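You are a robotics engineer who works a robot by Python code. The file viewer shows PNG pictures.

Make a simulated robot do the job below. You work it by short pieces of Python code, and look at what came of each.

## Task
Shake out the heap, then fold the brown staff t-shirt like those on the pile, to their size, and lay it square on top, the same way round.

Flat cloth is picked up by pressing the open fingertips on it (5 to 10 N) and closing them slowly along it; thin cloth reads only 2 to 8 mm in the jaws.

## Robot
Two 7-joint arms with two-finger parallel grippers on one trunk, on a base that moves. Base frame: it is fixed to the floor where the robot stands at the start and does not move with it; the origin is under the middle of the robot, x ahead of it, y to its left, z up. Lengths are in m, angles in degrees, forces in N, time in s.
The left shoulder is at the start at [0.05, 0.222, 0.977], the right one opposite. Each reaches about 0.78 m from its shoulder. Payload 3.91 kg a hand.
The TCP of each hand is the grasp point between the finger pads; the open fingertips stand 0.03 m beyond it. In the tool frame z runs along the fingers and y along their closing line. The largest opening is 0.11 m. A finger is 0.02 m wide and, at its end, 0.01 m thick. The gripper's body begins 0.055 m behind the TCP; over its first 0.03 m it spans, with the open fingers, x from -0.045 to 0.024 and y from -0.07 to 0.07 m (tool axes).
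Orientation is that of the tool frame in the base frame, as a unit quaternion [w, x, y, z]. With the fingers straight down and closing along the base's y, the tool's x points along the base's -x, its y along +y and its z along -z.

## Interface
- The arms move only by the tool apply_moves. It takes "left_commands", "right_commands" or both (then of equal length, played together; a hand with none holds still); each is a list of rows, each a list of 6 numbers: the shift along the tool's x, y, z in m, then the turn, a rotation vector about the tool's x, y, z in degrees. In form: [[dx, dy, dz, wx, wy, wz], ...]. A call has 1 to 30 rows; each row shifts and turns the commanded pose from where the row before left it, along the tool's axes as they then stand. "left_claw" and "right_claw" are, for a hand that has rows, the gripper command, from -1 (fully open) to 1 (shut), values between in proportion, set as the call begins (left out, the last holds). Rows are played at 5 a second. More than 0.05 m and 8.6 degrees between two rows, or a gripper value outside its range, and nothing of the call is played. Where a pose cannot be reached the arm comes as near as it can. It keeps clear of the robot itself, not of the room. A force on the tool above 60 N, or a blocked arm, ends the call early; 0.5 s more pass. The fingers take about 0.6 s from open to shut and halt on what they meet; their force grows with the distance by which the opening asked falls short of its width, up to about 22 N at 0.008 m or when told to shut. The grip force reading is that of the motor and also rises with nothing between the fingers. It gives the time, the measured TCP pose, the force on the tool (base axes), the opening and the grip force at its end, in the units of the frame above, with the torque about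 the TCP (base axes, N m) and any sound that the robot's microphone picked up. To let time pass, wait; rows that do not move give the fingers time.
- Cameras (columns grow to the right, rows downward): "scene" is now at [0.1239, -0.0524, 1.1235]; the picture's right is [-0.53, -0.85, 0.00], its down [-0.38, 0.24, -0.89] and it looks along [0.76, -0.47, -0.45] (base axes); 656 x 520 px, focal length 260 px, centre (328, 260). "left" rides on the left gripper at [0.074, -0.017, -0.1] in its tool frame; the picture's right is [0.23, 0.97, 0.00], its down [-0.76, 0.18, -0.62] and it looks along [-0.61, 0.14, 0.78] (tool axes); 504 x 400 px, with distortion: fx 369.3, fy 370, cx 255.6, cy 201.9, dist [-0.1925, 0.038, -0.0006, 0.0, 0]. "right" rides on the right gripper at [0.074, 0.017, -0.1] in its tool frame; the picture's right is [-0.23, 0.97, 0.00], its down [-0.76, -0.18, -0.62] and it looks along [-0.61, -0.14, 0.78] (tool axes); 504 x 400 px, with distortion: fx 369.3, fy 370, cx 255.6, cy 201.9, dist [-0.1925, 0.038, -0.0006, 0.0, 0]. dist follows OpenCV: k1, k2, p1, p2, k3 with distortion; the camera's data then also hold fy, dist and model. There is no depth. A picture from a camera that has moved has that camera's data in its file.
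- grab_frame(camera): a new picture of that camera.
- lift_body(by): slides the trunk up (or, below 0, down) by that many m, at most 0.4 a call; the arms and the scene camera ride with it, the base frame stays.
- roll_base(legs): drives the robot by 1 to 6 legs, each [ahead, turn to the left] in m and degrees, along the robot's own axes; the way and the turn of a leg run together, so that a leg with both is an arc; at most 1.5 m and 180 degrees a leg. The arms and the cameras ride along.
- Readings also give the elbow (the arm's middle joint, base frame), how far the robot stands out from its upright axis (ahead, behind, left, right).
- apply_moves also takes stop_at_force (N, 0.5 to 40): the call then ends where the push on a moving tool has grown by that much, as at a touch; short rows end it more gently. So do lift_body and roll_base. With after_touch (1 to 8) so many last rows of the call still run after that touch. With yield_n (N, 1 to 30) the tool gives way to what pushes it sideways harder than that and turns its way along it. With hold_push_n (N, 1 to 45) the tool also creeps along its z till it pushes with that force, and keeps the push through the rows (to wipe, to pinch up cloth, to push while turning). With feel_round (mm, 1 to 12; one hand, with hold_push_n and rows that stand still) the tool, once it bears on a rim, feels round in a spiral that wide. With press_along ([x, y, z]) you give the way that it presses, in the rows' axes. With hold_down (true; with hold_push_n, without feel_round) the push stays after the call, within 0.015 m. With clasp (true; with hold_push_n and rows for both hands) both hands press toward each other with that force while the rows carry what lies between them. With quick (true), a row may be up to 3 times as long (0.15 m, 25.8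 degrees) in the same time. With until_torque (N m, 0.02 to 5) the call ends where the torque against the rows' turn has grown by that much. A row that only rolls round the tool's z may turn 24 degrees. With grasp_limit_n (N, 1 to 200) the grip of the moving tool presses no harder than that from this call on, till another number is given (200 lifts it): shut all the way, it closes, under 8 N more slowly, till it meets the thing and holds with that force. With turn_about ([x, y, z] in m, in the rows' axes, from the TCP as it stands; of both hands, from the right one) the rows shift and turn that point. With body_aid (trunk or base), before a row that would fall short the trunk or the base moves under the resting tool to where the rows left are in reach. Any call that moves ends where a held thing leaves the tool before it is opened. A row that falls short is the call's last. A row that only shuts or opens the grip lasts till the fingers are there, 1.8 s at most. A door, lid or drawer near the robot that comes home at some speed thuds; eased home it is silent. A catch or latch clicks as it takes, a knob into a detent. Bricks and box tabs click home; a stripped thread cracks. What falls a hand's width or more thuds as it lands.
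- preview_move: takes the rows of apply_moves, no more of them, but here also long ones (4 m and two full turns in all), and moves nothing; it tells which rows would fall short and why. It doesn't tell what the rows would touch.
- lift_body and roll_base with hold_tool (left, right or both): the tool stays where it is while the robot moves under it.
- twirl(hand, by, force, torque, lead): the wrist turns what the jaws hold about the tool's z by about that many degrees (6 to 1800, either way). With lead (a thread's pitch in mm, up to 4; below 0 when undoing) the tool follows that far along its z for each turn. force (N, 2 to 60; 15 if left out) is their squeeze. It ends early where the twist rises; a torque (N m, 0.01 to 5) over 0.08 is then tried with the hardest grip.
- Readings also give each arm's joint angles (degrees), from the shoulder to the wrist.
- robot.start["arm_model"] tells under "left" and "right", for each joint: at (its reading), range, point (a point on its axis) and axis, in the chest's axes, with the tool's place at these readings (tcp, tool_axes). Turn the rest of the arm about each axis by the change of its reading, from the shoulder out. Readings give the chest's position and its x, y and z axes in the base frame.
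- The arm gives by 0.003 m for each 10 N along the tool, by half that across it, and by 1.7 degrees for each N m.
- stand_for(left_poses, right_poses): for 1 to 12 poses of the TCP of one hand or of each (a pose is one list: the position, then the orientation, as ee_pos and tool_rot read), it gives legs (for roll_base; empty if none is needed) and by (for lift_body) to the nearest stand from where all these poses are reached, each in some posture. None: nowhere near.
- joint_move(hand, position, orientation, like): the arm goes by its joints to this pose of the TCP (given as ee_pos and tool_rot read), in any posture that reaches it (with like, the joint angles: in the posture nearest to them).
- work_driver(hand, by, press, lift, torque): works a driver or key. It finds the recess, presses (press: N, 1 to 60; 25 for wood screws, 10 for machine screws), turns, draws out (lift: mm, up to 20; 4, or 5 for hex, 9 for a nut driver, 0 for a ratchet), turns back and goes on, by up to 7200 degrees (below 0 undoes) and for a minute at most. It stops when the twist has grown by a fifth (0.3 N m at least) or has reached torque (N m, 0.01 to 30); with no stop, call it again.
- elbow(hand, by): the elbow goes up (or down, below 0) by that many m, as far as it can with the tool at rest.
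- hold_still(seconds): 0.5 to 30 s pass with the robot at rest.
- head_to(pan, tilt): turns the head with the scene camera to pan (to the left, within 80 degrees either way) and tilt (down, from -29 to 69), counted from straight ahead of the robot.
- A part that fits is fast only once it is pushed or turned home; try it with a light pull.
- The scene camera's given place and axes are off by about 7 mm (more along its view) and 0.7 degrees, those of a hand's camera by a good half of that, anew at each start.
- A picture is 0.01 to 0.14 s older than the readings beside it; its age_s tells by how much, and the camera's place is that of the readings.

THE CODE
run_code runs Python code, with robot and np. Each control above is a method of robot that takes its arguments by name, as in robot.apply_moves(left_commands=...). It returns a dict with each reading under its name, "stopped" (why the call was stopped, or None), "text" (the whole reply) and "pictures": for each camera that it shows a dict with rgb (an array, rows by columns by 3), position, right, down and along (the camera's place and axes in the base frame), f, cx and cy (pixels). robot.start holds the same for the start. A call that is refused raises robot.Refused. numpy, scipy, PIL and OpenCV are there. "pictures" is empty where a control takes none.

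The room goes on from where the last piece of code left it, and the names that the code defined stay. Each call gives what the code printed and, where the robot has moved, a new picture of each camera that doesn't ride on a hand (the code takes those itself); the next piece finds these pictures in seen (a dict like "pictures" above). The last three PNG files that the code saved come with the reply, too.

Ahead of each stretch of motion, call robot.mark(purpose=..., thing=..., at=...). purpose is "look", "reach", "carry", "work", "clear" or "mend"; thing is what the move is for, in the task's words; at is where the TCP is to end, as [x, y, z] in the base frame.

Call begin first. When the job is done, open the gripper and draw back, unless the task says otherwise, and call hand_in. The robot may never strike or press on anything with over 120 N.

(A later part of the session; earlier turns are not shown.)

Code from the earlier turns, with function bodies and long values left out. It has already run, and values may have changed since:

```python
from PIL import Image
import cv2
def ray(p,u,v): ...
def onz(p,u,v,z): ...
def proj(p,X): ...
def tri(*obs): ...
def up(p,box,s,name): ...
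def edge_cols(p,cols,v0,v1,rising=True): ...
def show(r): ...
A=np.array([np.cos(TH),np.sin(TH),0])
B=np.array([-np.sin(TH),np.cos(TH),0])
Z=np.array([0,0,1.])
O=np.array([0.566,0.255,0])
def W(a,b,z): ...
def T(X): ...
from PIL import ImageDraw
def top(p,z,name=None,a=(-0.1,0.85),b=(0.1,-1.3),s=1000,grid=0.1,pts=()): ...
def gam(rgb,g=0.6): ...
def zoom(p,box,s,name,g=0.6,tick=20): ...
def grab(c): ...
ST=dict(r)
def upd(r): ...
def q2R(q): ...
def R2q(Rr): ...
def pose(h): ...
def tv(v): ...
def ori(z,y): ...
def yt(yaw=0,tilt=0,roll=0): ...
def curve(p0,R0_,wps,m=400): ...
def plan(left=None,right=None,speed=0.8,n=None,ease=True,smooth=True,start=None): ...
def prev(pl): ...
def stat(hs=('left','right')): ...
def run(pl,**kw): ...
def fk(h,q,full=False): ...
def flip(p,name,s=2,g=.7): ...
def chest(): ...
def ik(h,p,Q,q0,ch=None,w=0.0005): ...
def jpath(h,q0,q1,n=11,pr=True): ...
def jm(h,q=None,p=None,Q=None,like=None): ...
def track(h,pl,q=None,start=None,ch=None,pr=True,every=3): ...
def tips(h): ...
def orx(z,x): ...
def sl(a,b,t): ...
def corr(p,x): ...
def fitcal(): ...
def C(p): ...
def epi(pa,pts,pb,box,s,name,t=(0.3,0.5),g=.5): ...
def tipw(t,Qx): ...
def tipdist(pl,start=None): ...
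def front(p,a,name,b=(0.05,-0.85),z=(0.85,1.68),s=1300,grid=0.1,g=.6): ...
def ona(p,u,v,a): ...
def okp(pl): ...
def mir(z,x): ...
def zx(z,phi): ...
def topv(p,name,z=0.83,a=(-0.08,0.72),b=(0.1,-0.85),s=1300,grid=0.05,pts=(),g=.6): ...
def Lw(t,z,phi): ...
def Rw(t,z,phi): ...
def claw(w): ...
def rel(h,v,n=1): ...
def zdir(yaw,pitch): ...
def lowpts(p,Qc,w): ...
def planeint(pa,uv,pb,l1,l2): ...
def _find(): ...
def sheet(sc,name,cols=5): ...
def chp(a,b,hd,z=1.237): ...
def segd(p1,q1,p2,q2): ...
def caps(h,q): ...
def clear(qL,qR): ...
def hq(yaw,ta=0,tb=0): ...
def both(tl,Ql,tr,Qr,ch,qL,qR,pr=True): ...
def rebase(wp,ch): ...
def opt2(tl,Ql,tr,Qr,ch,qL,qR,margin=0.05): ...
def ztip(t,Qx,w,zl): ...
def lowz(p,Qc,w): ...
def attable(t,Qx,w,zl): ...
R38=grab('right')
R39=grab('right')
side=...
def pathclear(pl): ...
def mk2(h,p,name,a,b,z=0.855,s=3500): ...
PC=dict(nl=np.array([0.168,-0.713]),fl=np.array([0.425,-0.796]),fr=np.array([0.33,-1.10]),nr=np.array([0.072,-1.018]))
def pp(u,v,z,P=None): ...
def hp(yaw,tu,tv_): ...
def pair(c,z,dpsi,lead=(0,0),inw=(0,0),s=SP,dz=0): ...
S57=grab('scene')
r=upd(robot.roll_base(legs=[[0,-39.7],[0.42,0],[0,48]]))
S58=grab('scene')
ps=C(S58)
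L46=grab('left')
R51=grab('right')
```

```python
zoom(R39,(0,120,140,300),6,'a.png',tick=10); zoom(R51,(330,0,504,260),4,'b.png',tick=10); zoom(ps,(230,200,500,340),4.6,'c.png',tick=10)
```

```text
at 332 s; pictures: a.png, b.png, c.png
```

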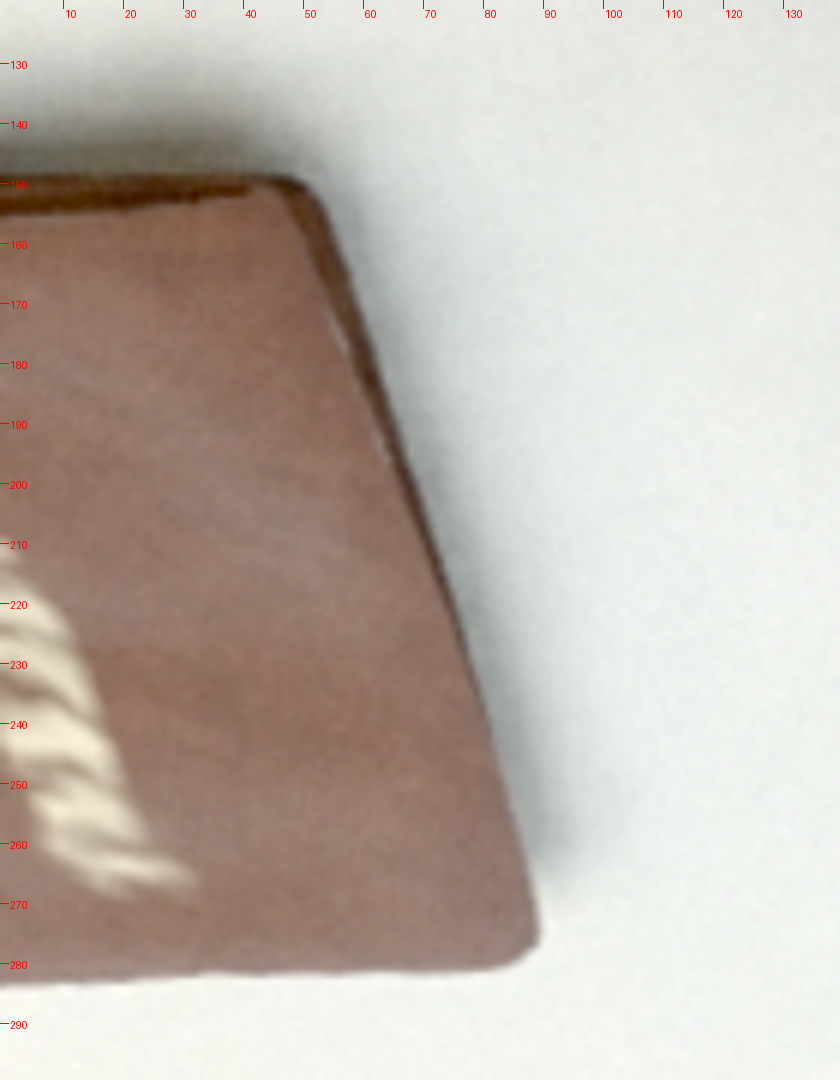

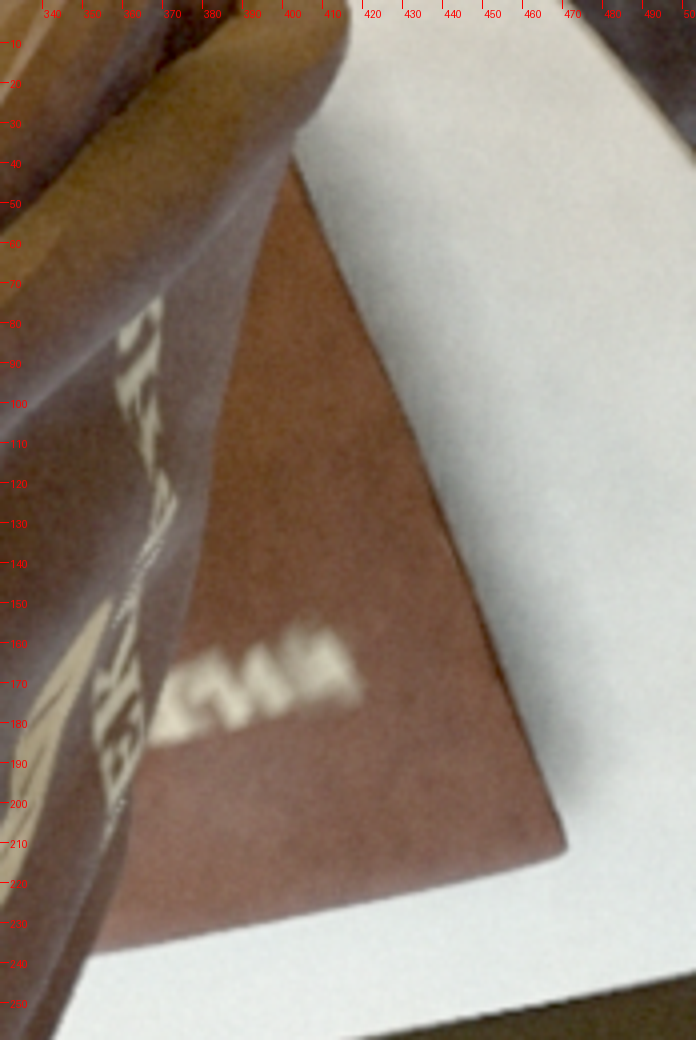

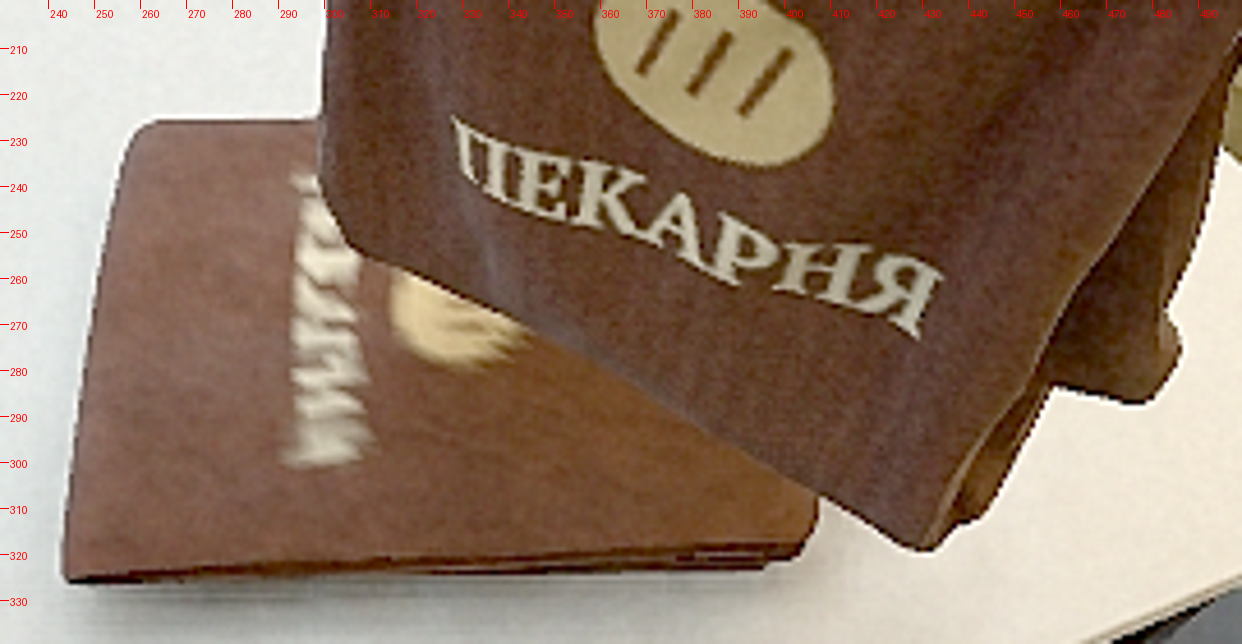

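```python
for nm,obs in (('nl',((R39,47,151),(R51,471,211))),('nl+s',((R39,47,151),(R51,471,211),(ps,243.5,324))),('fl',((R39,87,279),(ps,260,227))),('fl2',((R39,87,279),(R38,136,233)))):
    X,e=tri(*obs); print(nm,T(X).round(3),np.round(e,4))
for z in (0.868,0.875,0.882):
    print(z,'R39',T(onz(R39,47,151,z)).round(3)[:2],T(onz(R39,87,279,z)).round(3)[:2],'R51',T(onz(R51,471,211,z)).round(3)[:2],T(onz(R51,403,40,z)).round(3)[:2],T(onz(R51,352,237,z)).round(3)[:2],'S',T(onz(ps,243.5,324,z)).round(3)[:2],T(onz(ps,260,227,z)).round(3)[:2],T(onz(ps,403,318,z)).round(3)[:2])
tl=tips('left').mean(0); tr=tips('right').mean(0); mid=(tl+tr)/2; uu=(tl-tr); uu[2]=0; uu/=np.linalg.norm(uu); nn=np.cross(Z,uu)
print(T(tl),T(tr),np.array([nn@A,nn@B]))
def onpl(p,uv,off):
    o,d=ray(p,*uv); t=((mid+nn*off-o)@nn)/(d@nn); X=o+t*d-mid; return np.round([X@uu,X[2]],3)
for off in (0,0.015,0.03): print(off,'bl',onpl(ps,(304,252),off),'mid',onpl(ps,(365,283),off),'br',onpl(ps,(430,319),off),'cuff',onpl(ps,(484,280),-off),'tipL',onpl(ps,(322,110),0.005),'tipR',onpl(ps,(522,157),0.005))
X,e=tri((ps,430,317),(R51,413,10)); print('br',T(X).round(3),np.round(e,3),np.round([(X-mid)@uu,(X-mid)@nn,(X-mid)[2]],3))
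X,e=tri((ps,430,317),(L46,63,135)); print('br',T(X).round(3),np.round(e,3),np.round([(X-mid)@uu,(X-mid)@nn,(X-mid)[2]],3))
```

```text
nl [ 0.167 -0.711  0.872] [0.0004 0.0004]
nl+s [ 0.168 -0.712  0.872] [0.0011 0.0016 0.0022]
fl [ 0.414 -0.798  0.879] [0.001 0.001]
fl2 [ 0.416 -0.798  0.878] [0.0012 0.0012]
0.868 R39 [ 0.17  -0.714] [ 0.429 -0.808] R51 [ 0.169 -0.707] [ 0.079 -0.974] [ 0.37  -0.768] S [ 0.171 -0.714] [ 0.425 -0.798] [ 0.071 -1.012]
0.875 R39 [ 0.167 -0.709] [ 0.421 -0.802] R51 [ 0.166 -0.713] [ 0.078 -0.976] [ 0.364 -0.772] S [ 0.167 -0.715] [ 0.418 -0.798] [ 0.068 -1.009]
0.882 R39 [ 0.163 -0.705] [ 0.413 -0.796] R51 [ 0.163 -0.718] [ 0.076 -0.977] [ 0.357 -0.777] S [ 0.163 -0.716] [ 0.41  -0.798] [ 0.066 -1.006]
[ 0.2255 -0.9137  1.2179] [ 0.0613 -1.0492  1.2174] [-0.6366  0.7712]
0 bl [ 0.17  -0.314] mid [ 0.02  -0.326] br [-0.122 -0.347] cuff [-0.152 -0.187] tipL [ 0.111 -0.007] tipR [-0.107 -0.006]
0.015 bl [ 0.158 -0.292] mid [ 0.016 -0.303] br [-0.119 -0.323] cuff [-0.157 -0.203] tipL [ 0.111 -0.007] tipR [-0.107 -0.006]
0.03 bl [ 0.146 -0.269] mid [ 0.012 -0.279] br [-0.116 -0.298] cuff [-0.161 -0.219] tipL [ 0.111 -0.007] tipR [-0.107 -0.006]
br [ 0.027 -1.008  0.966] [0.003 0.003] [-0.107  0.054 -0.251]
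br [ 0.028 -1.011  0.952] [0.004 0.004] [-0.108  0.051 -0.265]
at 332 s; pictures: none, as the robot has not moved
```

```python
an=np.radians(-18.3); pu=np.array([np.cos(an),np.sin(an)]); pv=np.array([pu[1],-pu[0]]); P0=np.array([0.2935,-0.753]); ZP=0.88
def pk(u,v,h,lead,inw=(0,0),dpsi=-194.6,dz=0): return pair(P0+u*pu+v*pv,ZP+h,dpsi,lead,inw,dz=dz)
def PV(X): x=T(X); d=x[:2]-P0; return np.round([d@pu,d@pv,x[2]-ZP],3)
ks=[pair((0.205,-0.90),1.218,-165,(18,10),(0,-5)),pk(-0.02,0.06,0.318,(12,-6),(-8,-3))]
pl=plan(left=[k[0] for k in ks],right=[k[1] for k in ks],speed=0.5); print(tipdist(pl))
print(pathclear(pl))
if okp(pl):
    robot.mark(purpose='carry',thing='folded brown t-shirt',at=list(map(float,ks[-1][1][0])))
    run(pl); stat(); print([PV(tips(h).mean(0)) for h in('left','right')])
    S59=grab('scene'); ps=C(S59); L47=grab('left'); R52=grab('right')
    zoom(ps,(150,60,470,370),3.4,'a.png',g=0.5); side([L47,R52],'b.png',box=(0,0,504,300),s=1.6)
```

```text
[0.213 0.212 0.213 0.213 0.213 0.214 0.214 0.214 0.214 0.213 0.213 0.213 0.214 0.214 0.214 0.214 0.214 0.214]
(0, 0.121, 'Lwrist-Rwrist', 0.139, 0.0) [104.  38. -71. 108.  92. -96. -28.] [ 119.   34.  -82.  117.  100. -101.    3.]
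(3, 0.12, 'Lwrist-Rwrist', 0.129, 0.0) [102.  41. -70. 101.  94. -96. -47.] [ 120.   24.  -82.  111.  105. -101.   18.]
(6, 0.119, 'Lwrist-Rwrist', 0.118, 0.0) [101.  41. -69.  93.  96. -98. -66.] [ 121.   14.  -83.  103.  109. -101.   31.]
(9, 0.114, 'Lwrist-Rwrist', 0.098, 0.0) [ 101.   41.  -69.   87.   97. -101.  -83.] [121.   5. -84.  95. 113. -99.  44.]
(12, 0.107, 'Lwrist-Rwrist', 0.094, 0.0) [ 100.   42.  -70.   84.   96. -102.  -98.] [121.  -3. -84.  87. 116. -95.  55.]
(15, 0.08, 'Lfore-Rbody', 0.106, 0.0) [  99.   44.  -70.   83.   95. -102. -112.] [120. -11. -84.  78. 117. -90.  65.]
(17, 0.066, 'Lfore-Rbody', 0.101, 0.0) [  99.   45.  -70.   83.   94. -103. -116.] [120. -14. -85.  75. 117. -89.  69.]
(0.066, 0.093, 0.0)
18 rows: every row is in reach
["left joints allow a turn about the tool's z of: [50.0, -290.0]", "right joints allow a turn about the tool's z of: [110.0, -240.0]"]
left T [ 0.354  -0.8331  1.227 ] z [ 0.06 -0.24 -0.97] y [-0.18 -0.96  0.23] F [0.7, -0.3, -0.3] w 0.0046 g 22.1 q [98.2, 44.6, -68.8, 83.2, 93.9, -102.9, -116.3] elb [ 0.25 -0.55  1.28]
right T [ 0.1528 -0.7697  1.2278] z [ 0.08  0.08 -0.99] y [0.17 0.98 0.09] F [-1.3, -0.6, -1.1] w 0.0063 g 5.8 q [119.5, -14.4, -84.2, 74.5, 116.5, -89.0, 68.7] elb [-0.03 -1.02  1.38]
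t 337.0 stopped None chest [-0.2041 -0.7526  1.2382] hd -42.9
[array([0.087, 0.063, 0.318]), array([-0.127,  0.057,  0.318])]
at 338 s; pictures: scene, a.png, b.png
```

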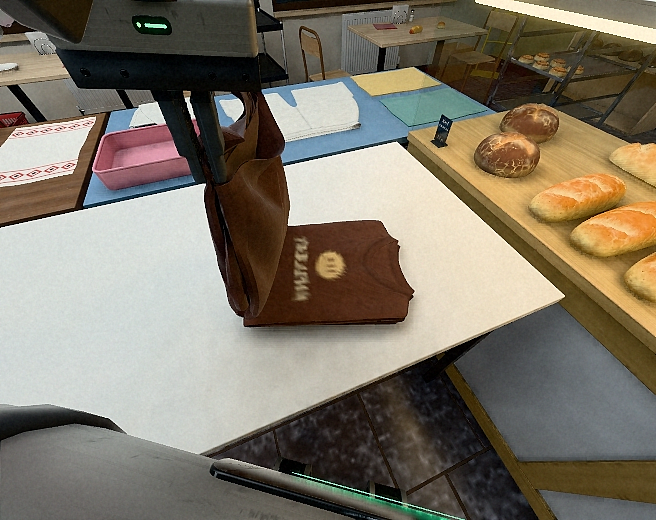

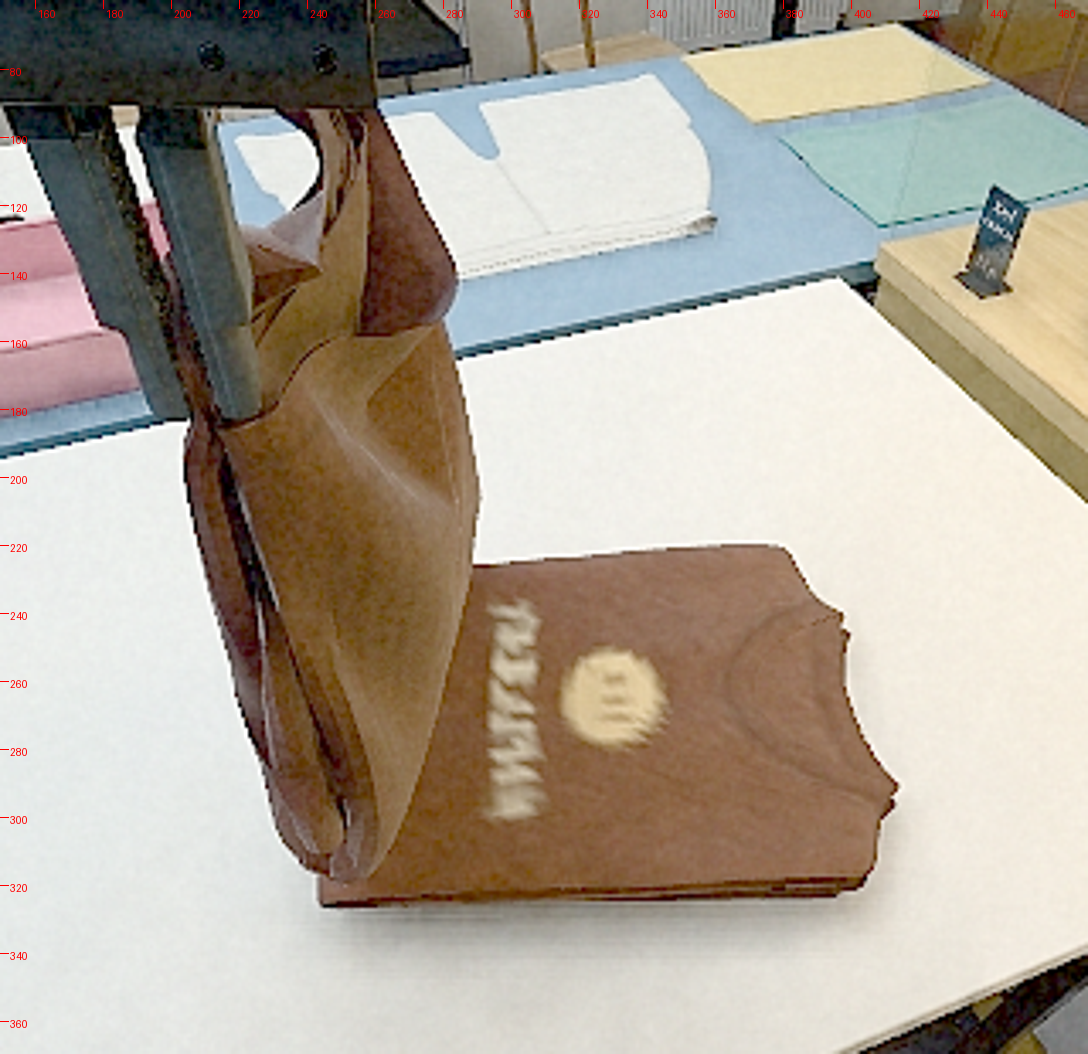

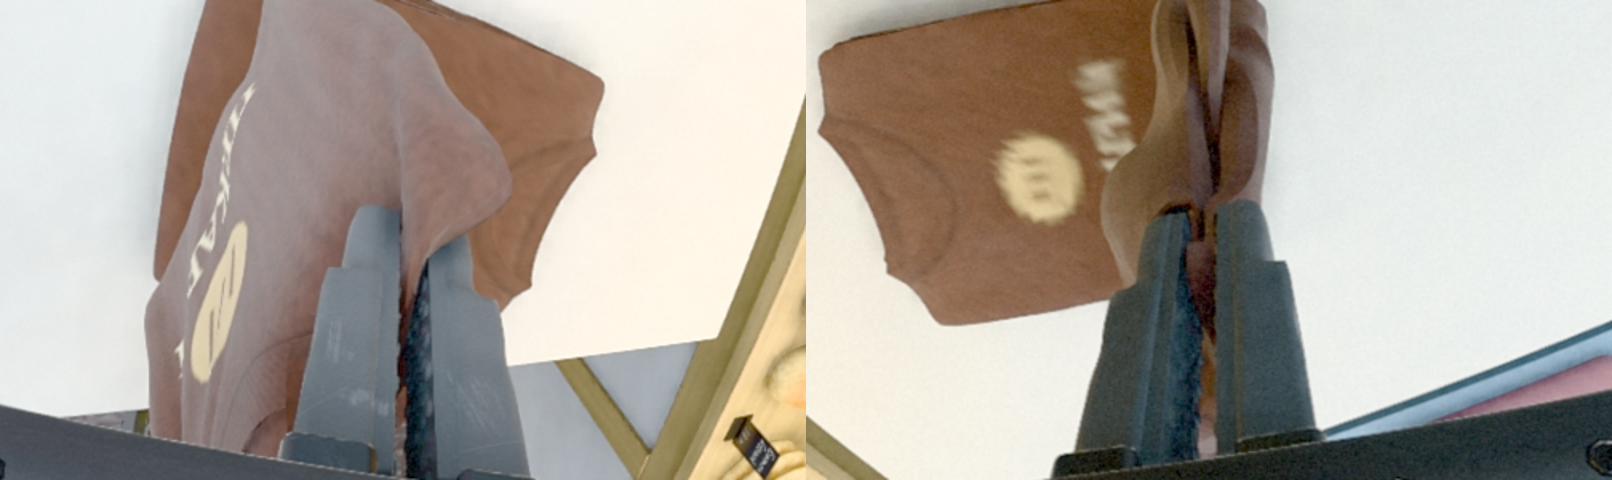

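```python
X,e=tri((ps,238,313),(L47,92,197)); print('near bottom',PV(X),np.round(e,4))
for h in (0.02,0.04,0.06): print(h,PV(onz(ps,250,319,ZP+h)),PV(onz(ps,234,311,ZP+h)),PV(onz(ps,259,316,ZP+h)),'| L',PV(onz(L47,92,197,ZP+h)))
for nm,p_,uv in (('nl',ps,(243.5,324)),('nr',ps,(404,318)),('fr',ps,(380,221)),('N near',ps,(413,291)),('N far',ps,(397,240)),('R nr',R52,(9,33)),('R Nn',R52,(8,82)),('R Nf',R52,(51,170)),('R fr',R52,(84,203)),('L fr',L47,(378,52)),('L Nf',L47,(373,96)),('L Nn',L47,(332,180)),('L nl',L47,(97,170))):
    print(nm,PV(onz(p_,*uv,0.874)))
X,e=tri((R52,51,170),(L47,373,96),(ps,397,240)); print('Nf',PV(X),np.round(e,4))
X,e=tri((R52,8,82),(L47,332,180),(ps,413,291)); print('Nn',PV(X),np.round(e,4))
X,e=tri((R52,84,203),(L47,377,50),(ps,380,221)); print('fr',PV(X),np.round(e,4))
X,e=tri((R52,146,112),(ps,329.5,264.5)); print('logo',PV(X),np.round(e,4))
```

```text
near bottom [-0.136  0.002  0.046] [0.005 0.005]
0.02 [-0.135  0.022  0.02 ] [-0.117 -0.01   0.02 ] [-0.129  0.038  0.02 ] | L [-0.156 -0.003  0.02 ]
0.04 [-0.144  0.029  0.04 ] [-0.127 -0.003  0.04 ] [-0.139  0.044  0.04 ] | L [-0.142 -0.002  0.04 ]
0.06 [-0.154  0.035  0.06 ] [-0.138  0.005  0.06 ] [-0.149  0.049  0.06 ] | L [-0.128 -0.002  0.06 ]
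nl [-0.132  0.003 -0.006]
nr [-0.133  0.316 -0.006]
fr [ 0.14   0.313 -0.006]
N near [-0.073  0.348 -0.006]
N far [ 0.072  0.344 -0.006]
R nr [-0.129  0.319 -0.006]
R Nn [-0.069  0.347 -0.006]
R Nf [ 0.074  0.344 -0.006]
R fr [ 0.145  0.317 -0.006]
L fr [ 0.137  0.318 -0.006]
L Nf [ 0.078  0.344 -0.006]
L Nn [-0.069  0.348 -0.006]
L nl [-0.129 -0.002 -0.006]
Nf [ 0.077  0.347 -0.011] [0.0004 0.0007 0.001 ]
Nn [-0.07   0.35  -0.009] [0.0016 0.0008 0.0013]
fr [ 0.139  0.313 -0.003] [0.0026 0.0006 0.0021]
logo [ 0.007  0.177 -0.007] [0.0013 0.0013]
at 338 s; pictures: none, as the robot has not moved
```

```python
ks=[pk(-0.02,0.043,0.285,(12,-9),(-8,-3)),pk(-0.019,0.055,0.255,(12,-8),(-8,-3)),pk(-0.016,0.103,0.212,(11,-4),(-8,-2)),pk(-0.013,0.145,0.172,(10,0),(-8,-1))]
pl=plan(left=[k[0] for k in ks],right=[k[1] for k in ks],speed=0.35); print(tipdist(pl))
print(pathclear(pl))
if okp(pl):
    robot.mark(purpose='carry',thing='folded brown t-shirt',at=list(map(float,ks[-1][1][0])))
    run(pl); stat(); print([PV(tips(h).mean(0)) for h in('left','right')])
    S60=grab('scene'); ps=C(S60); L48=grab('left'); R53=grab('right')
    zoom(ps,(200,140,440,350),4.6,'a.png',g=0.5); side([L48,R53],'b.png',box=(0,0,504,300),s=1.6)
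    def pvw(p,name,h,u=(-0.2,0.2),v=(-0.08,0.42),s=2200,g=0.55):
        uu=np.arange(u[1],u[0],-1/s); vv=np.arange(v[0],v[1],1/s); Vg,Ug=np.meshgrid(vv,uu)
        ab=P0+Ug[...,None]*pu+Vg[...,None]*pv; X=O+ab[...,:1]*A+ab[...,1:]*B+(ZP+h)*Z
        uv=proj(p,X.reshape(-1,3)).reshape(*Ug.shape,2).astype(np.float32); Xc=X-p['position']; dep=Xc@p['along']; bad=dep<=0.01
        if 'dist' in p: bad|=((Xc@p['right'])**2+(Xc@p['down'])**2>1.3*dep**2)
        img=cv2.remap(gam(p['rgb'],g),uv[...,0],uv[...,1],cv2.INTER_CUBIC); img[bad]=0
        im=Image.fromarray(img); d=ImageDraw.Draw(im,'RGBA'); xy=lambda a,b:((b-v[0])*s,(u[1]-a)*s)
        for t in np.arange(-0.2,0.45,0.05):
            d.line([xy(t,v[0]),xy(t,v[1])],fill=(0,160,255,70)); d.text((2,xy(t,0)[1]),'%.2f'%t,fill=(255,0,0,255))
            d.line([xy(u[0],t),xy(u[1],t)],fill=(0,160,255,70)); d.text((xy(0,t)[0]+2,2),'%.2f'%t,fill=(255,0,0,255))
        o=[(-0.133,0),(0.136,0),(0.139,0.315),(0.076,0.346),(-0.07,0.348),(-0.131,0.317),(-0.133,0)]
        d.line([xy(*q) for q in o],fill=(0,255,0,200),width=2); im.save(name)
    pvw(ps,'c.png',0.004)
```

```text
[0.213 0.214 0.214 0.214 0.214 0.214 0.214 0.214 0.214 0.214 0.214 0.214 0.214 0.214]
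(0, 0.066, 'Lfore-Rbody', 0.099, 0.0) [  97.   46.  -68.   84.   94. -103. -117.] [119. -15. -84.  74. 116. -88.  69.]
(3, 0.071, 'Lfore-Rbody', 0.085, 0.0) [  93.   49.  -69.   88.   92.  -98. -117.] [115. -15. -88.  79. 113. -82.  71.]
(6, 0.078, 'Lfore-Rbody', 0.087, 0.0) [  89.   47.  -72.   89.   89.  -94. -115.] [112. -12. -92.  84. 111. -79.  72.]
(9, 0.08, 'Lfore-Rwrist', 0.099, 0.0) [  87.   41.  -74.   88.   86.  -91. -112.] [110.  -7. -96.  90. 109. -79.  72.]
(12, 0.073, 'Lfore-Rwrist', 0.113, 0.0) [  85.   36.  -76.   85.   83.  -88. -109.] [ 108.   -4. -100.   93.  107.  -78.   71.]
(13, 0.072, 'Lfore-Rwrist', 0.114, 0.0) [  85.   35.  -76.   84.   82.  -87. -109.] [ 108.   -4. -100.   93.  107.  -78.   71.]
(0.066, 0.084, 0.0)
14 rows: every row is in reach
["left joints allow a turn about the tool's z of: [60.0, -280.0]", "right joints allow a turn about the tool's z of: [120.0, -240.0]"]
left T [ 0.3342 -0.9168  1.081 ] z [ 0.07 -0.21 -0.97] y [-0.19 -0.96  0.2 ] F [-0.1, 0.5, 0.0] w 0.0046 g 22.1 q [85.0, 35.3, -77.2, 84.3, 82.8, -86.6, -109.8] elb [ 0.26 -0.6   1.22]
right T [ 0.1349 -0.8502  1.0818] z [ 0.02 -0.   -1.  ] y [ 0.18  0.98 -0.  ] F [-0.6, 1.1, 0.2] w 0.0063 g 5.6 q [108.1, -3.8, -100.6, 93.2, 106.8, -77.5, 71.1] elb [-0.02 -1.09  1.33]
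t 341.4 stopped None chest [-0.2041 -0.7527  1.2386] hd -42.9
[array([0.094, 0.148, 0.172]), array([-0.12 ,  0.142,  0.172])]
at 342 s; pictures: scene, a.png, b.png, c.png
```

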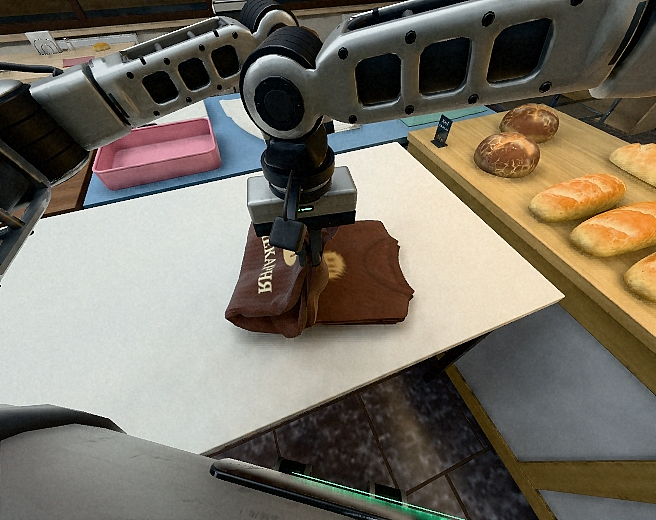

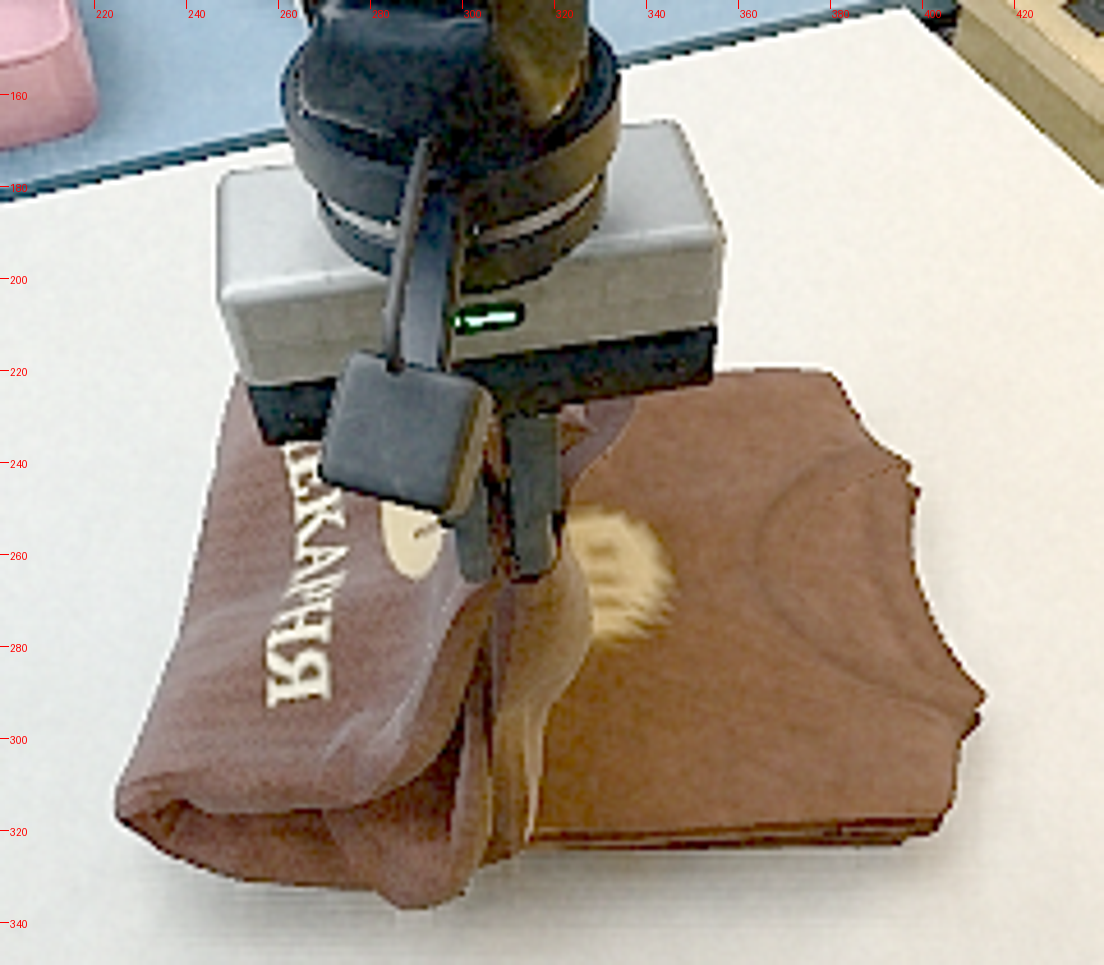

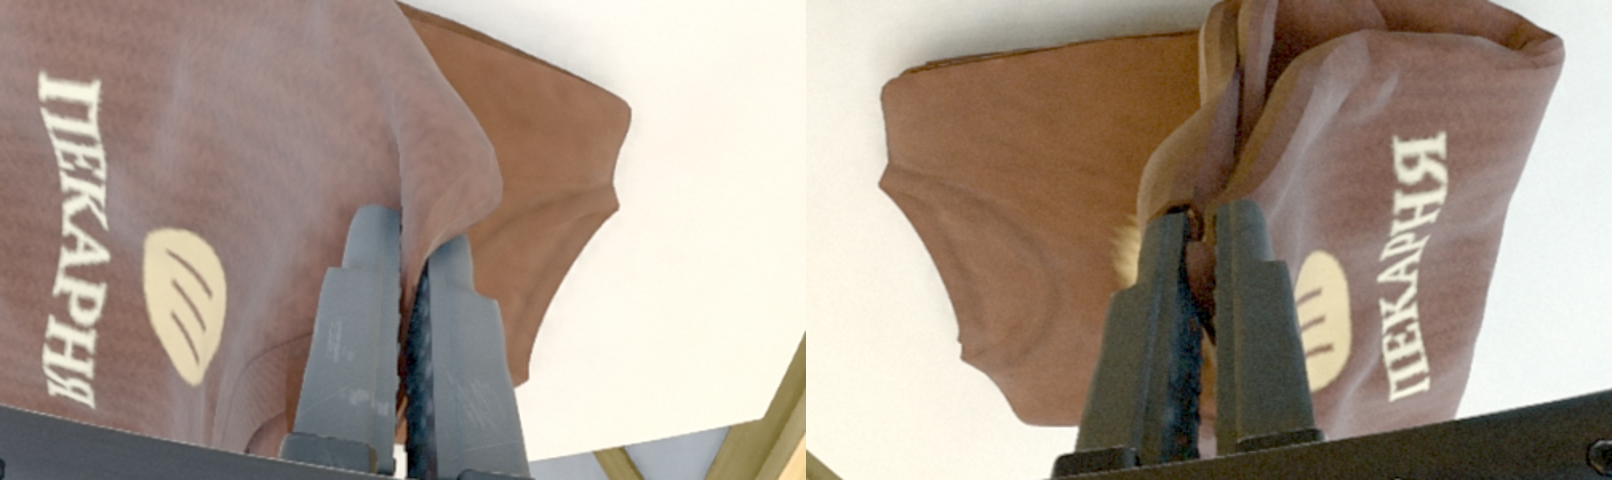

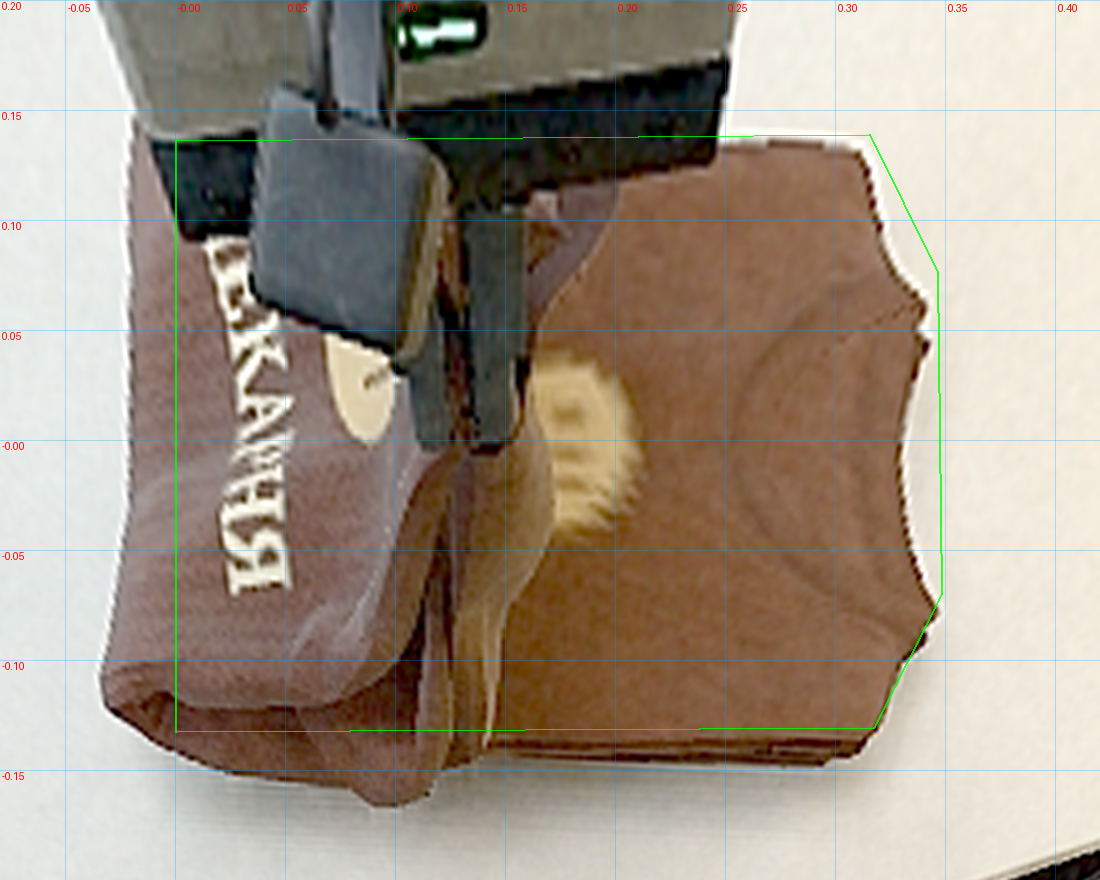

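```python
ks=[pk(-0.003,0.192,0.15,(9,1),(-8,-1)),pk(0.0,0.235,0.105,(8,1),(-8,-1)),pk(-0.003,0.266,0.052,(7,0),(-8,-1))]
pl=plan(left=[k[0] for k in ks],right=[k[1] for k in ks],speed=0.35); print(tipdist(pl))
print(pathclear(pl))
if okp(pl):
    robot.mark(purpose='carry',thing='folded brown t-shirt',at=list(map(float,ks[-1][1][0])))
    run(pl); stat(); print([PV(tips(h).mean(0)) for h in('left','right')])
    S61=grab('scene'); ps=C(S61); L49=grab('left'); R54=grab('right')
    zoom(ps,(200,140,440,350),4.6,'a.png',g=0.5); side([L49,R54],'b.png',box=(0,0,504,300),s=1.6)
    pvw(ps,'c.png',0.004)
```

```text
[0.214 0.214 0.214 0.214 0.214 0.214 0.214 0.214 0.214 0.214 0.214 0.214 0.214]
(0, 0.072, 'Lfore-Rwrist', 0.116, 0.0) [  85.   34.  -77.   84.   82.  -86. -109.] [ 108.   -3. -101.   94.  107.  -77.   71.]
(3, 0.069, 'Lfore-Rwrist', 0.124, 0.0) [  84.   27.  -79.   76.   80.  -85. -109.] [ 107.    2. -104.   97.  104.  -76.   68.]
(6, 0.067, 'Lfore-Rwrist', 0.132, 0.0) [  82.   20.  -81.   69.   78.  -82. -109.] [ 104.    7. -108.  100.  100.  -73.   66.]
(9, 0.066, 'Lfore-Rwrist', 0.139, 0.0) [  79.   13.  -83.   61.   76.  -78. -109.] [ 101.   11. -112.  102.   95.  -69.   65.]
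(12, 0.065, 'Lfore-Rwrist', 0.142, 0.0) [  77.    9.  -85.   56.   74.  -76. -110.] [  98.   14. -115.  103.   91.  -65.   65.]
(0.065, 0.116, 0.0)
13 rows: every row is in reach
["left joints allow a turn about the tool's z of: [60.0, -290.0]", "right joints allow a turn about the tool's z of: [110.0, -230.0]"]
left T [ 0.305  -1.0352  0.9613] z [ 0.09 -0.16 -0.98] y [-0.18 -0.97  0.14] F [-0.3, 0.7, 0.1] w 0.0046 g 22.4 q [77.3, 9.3, -84.9, 56.4, 74.2, -75.5, -109.5] elb [ 0.22 -0.73  1.18]
right T [ 0.1062 -0.9681  0.9624] z [ 0.02 -0.   -1.  ] y [ 0.18  0.98 -0.  ] F [0.8, 0.6, 0.5] w 0.0063 g 5.0 q [97.5, 14.0, -114.7, 103.3, 91.2, -65.8, 64.9] elb [-0.07 -1.17  1.27]
t 344.9 stopped None chest [-0.2041 -0.7525  1.2383] hd -42.9
[array([0.104, 0.268, 0.052]), array([-0.11 ,  0.263,  0.052])]
at 345 s; pictures: scene, a.png, b.png, c.png
```

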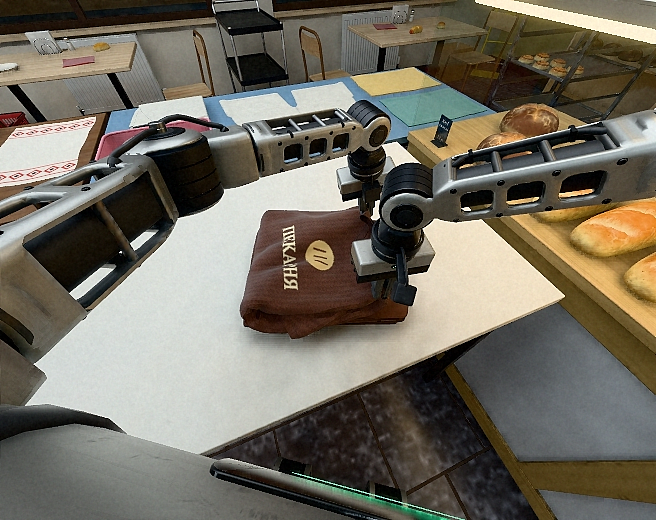

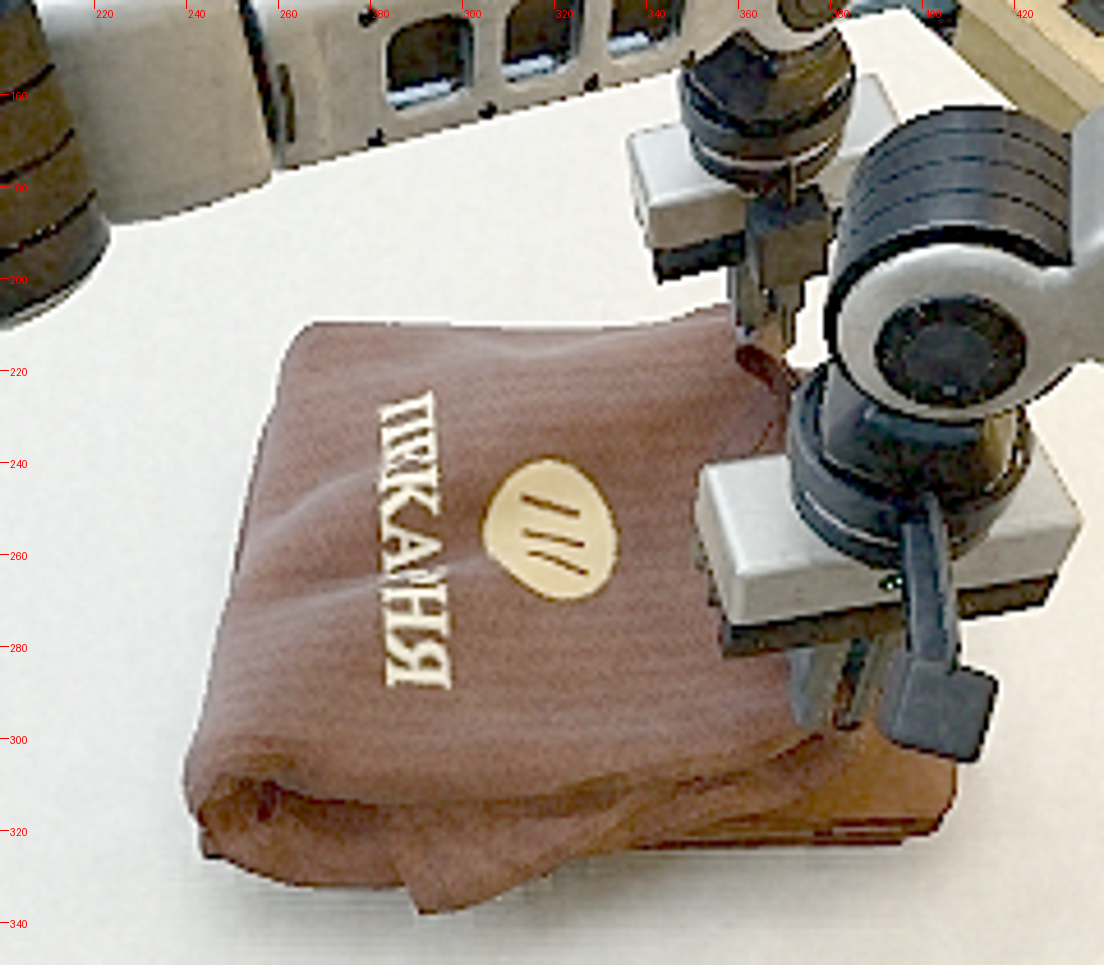

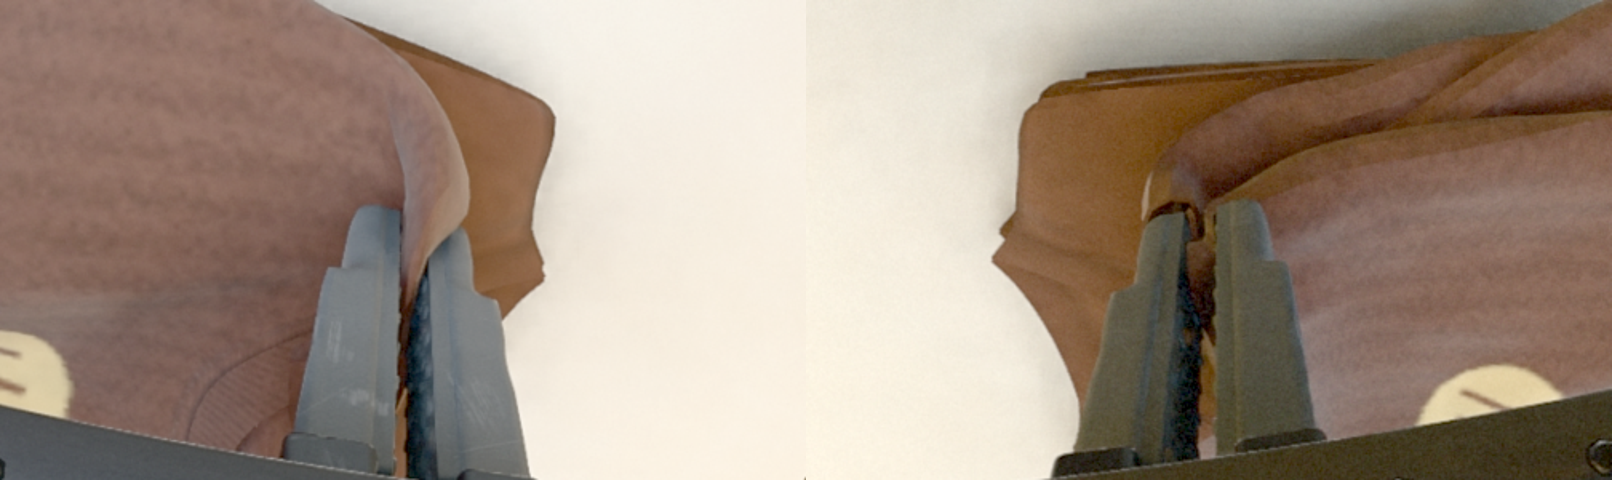

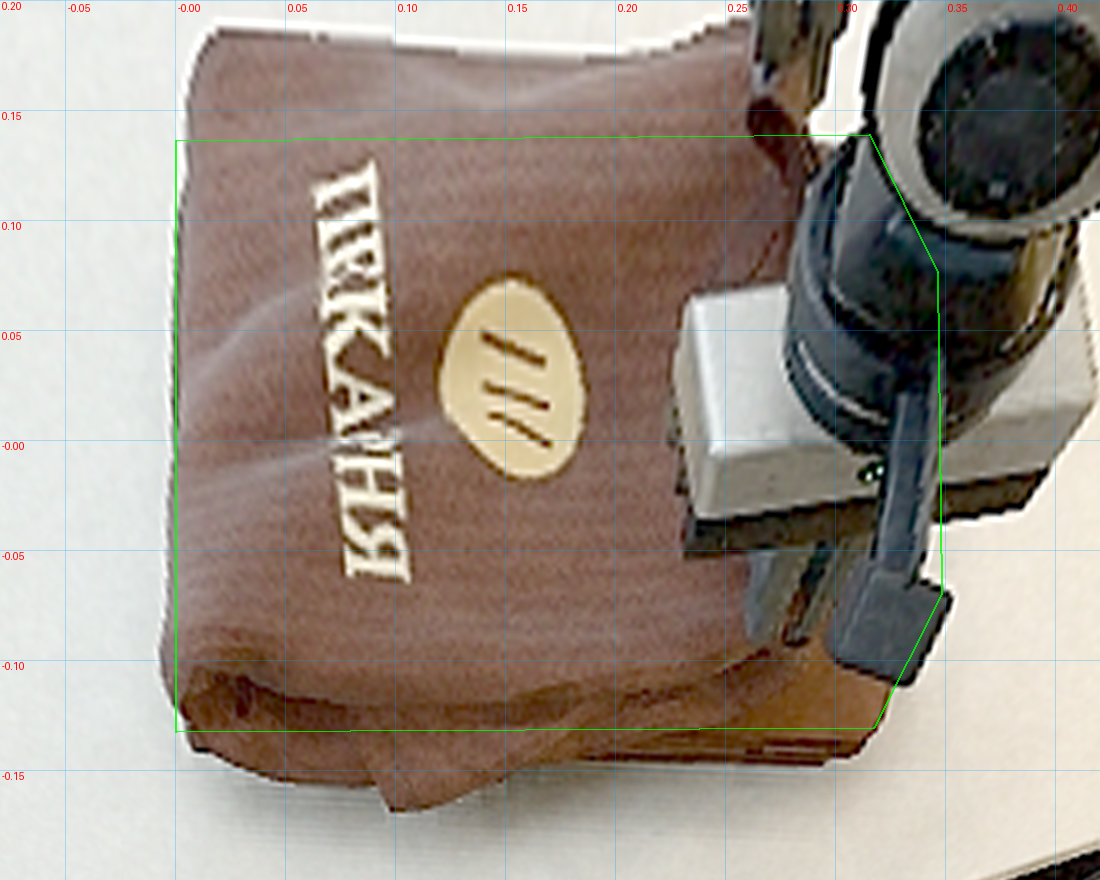

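```python
ks=[pk(-0.005,0.276,0.025,(5,0),(-7,-1)),pk(-0.006,0.281,0.006,(3,-1),(-7,-1))]
pl=plan(left=[k[0] for k in ks],right=[k[1] for k in ks],n=5)
if okp(pl):
    robot.mark(purpose='carry',thing='folded brown t-shirt',at=list(map(float,ks[-1][1][0])))
    run(pl); stat(); print([PV(tips(h).mean(0)) for h in('left','right')])
    S62=grab('scene'); ps=C(S62); L50=grab('left'); R55=grab('right')
    side([L50,R55],'b.png',box=(0,0,504,300),s=1.6); pvw(ps,'c.png',0.02)
```

```text
5 rows: every row is in reach
["left joints allow a turn about the tool's z of: [50.0, -290.0]", "right joints allow a turn about the tool's z of: [110.0, -230.0]"]
left T [ 0.2964 -1.0516  0.9178] z [ 0.1  -0.08 -0.99] y [-0.18 -0.98  0.06] F [1.7, 0.8, 4.3] w 0.0046 g 21.7 q [74.2, -0.8, -86.8, 40.8, 72.6, -74.1, -114.3] elb [ 0.19 -0.77  1.16]
right T [ 0.0984 -0.98    0.9187] z [ 0.02  0.01 -1.  ] y [0.17 0.98 0.01] F [-0.1, 1.6, 9.0] w 0.0066 g 6.4 q [93.1, 15.2, -119.0, 102.2, 85.8, -60.8, 64.8] elb [-0.07 -1.18  1.25]
t 349.7 stopped None chest [-0.2048 -0.752   1.239 ] hd -42.8
[array([0.1  , 0.284, 0.008]), array([-0.113,  0.276,  0.009])]
at 350 s; pictures: scene, b.png, c.png
```

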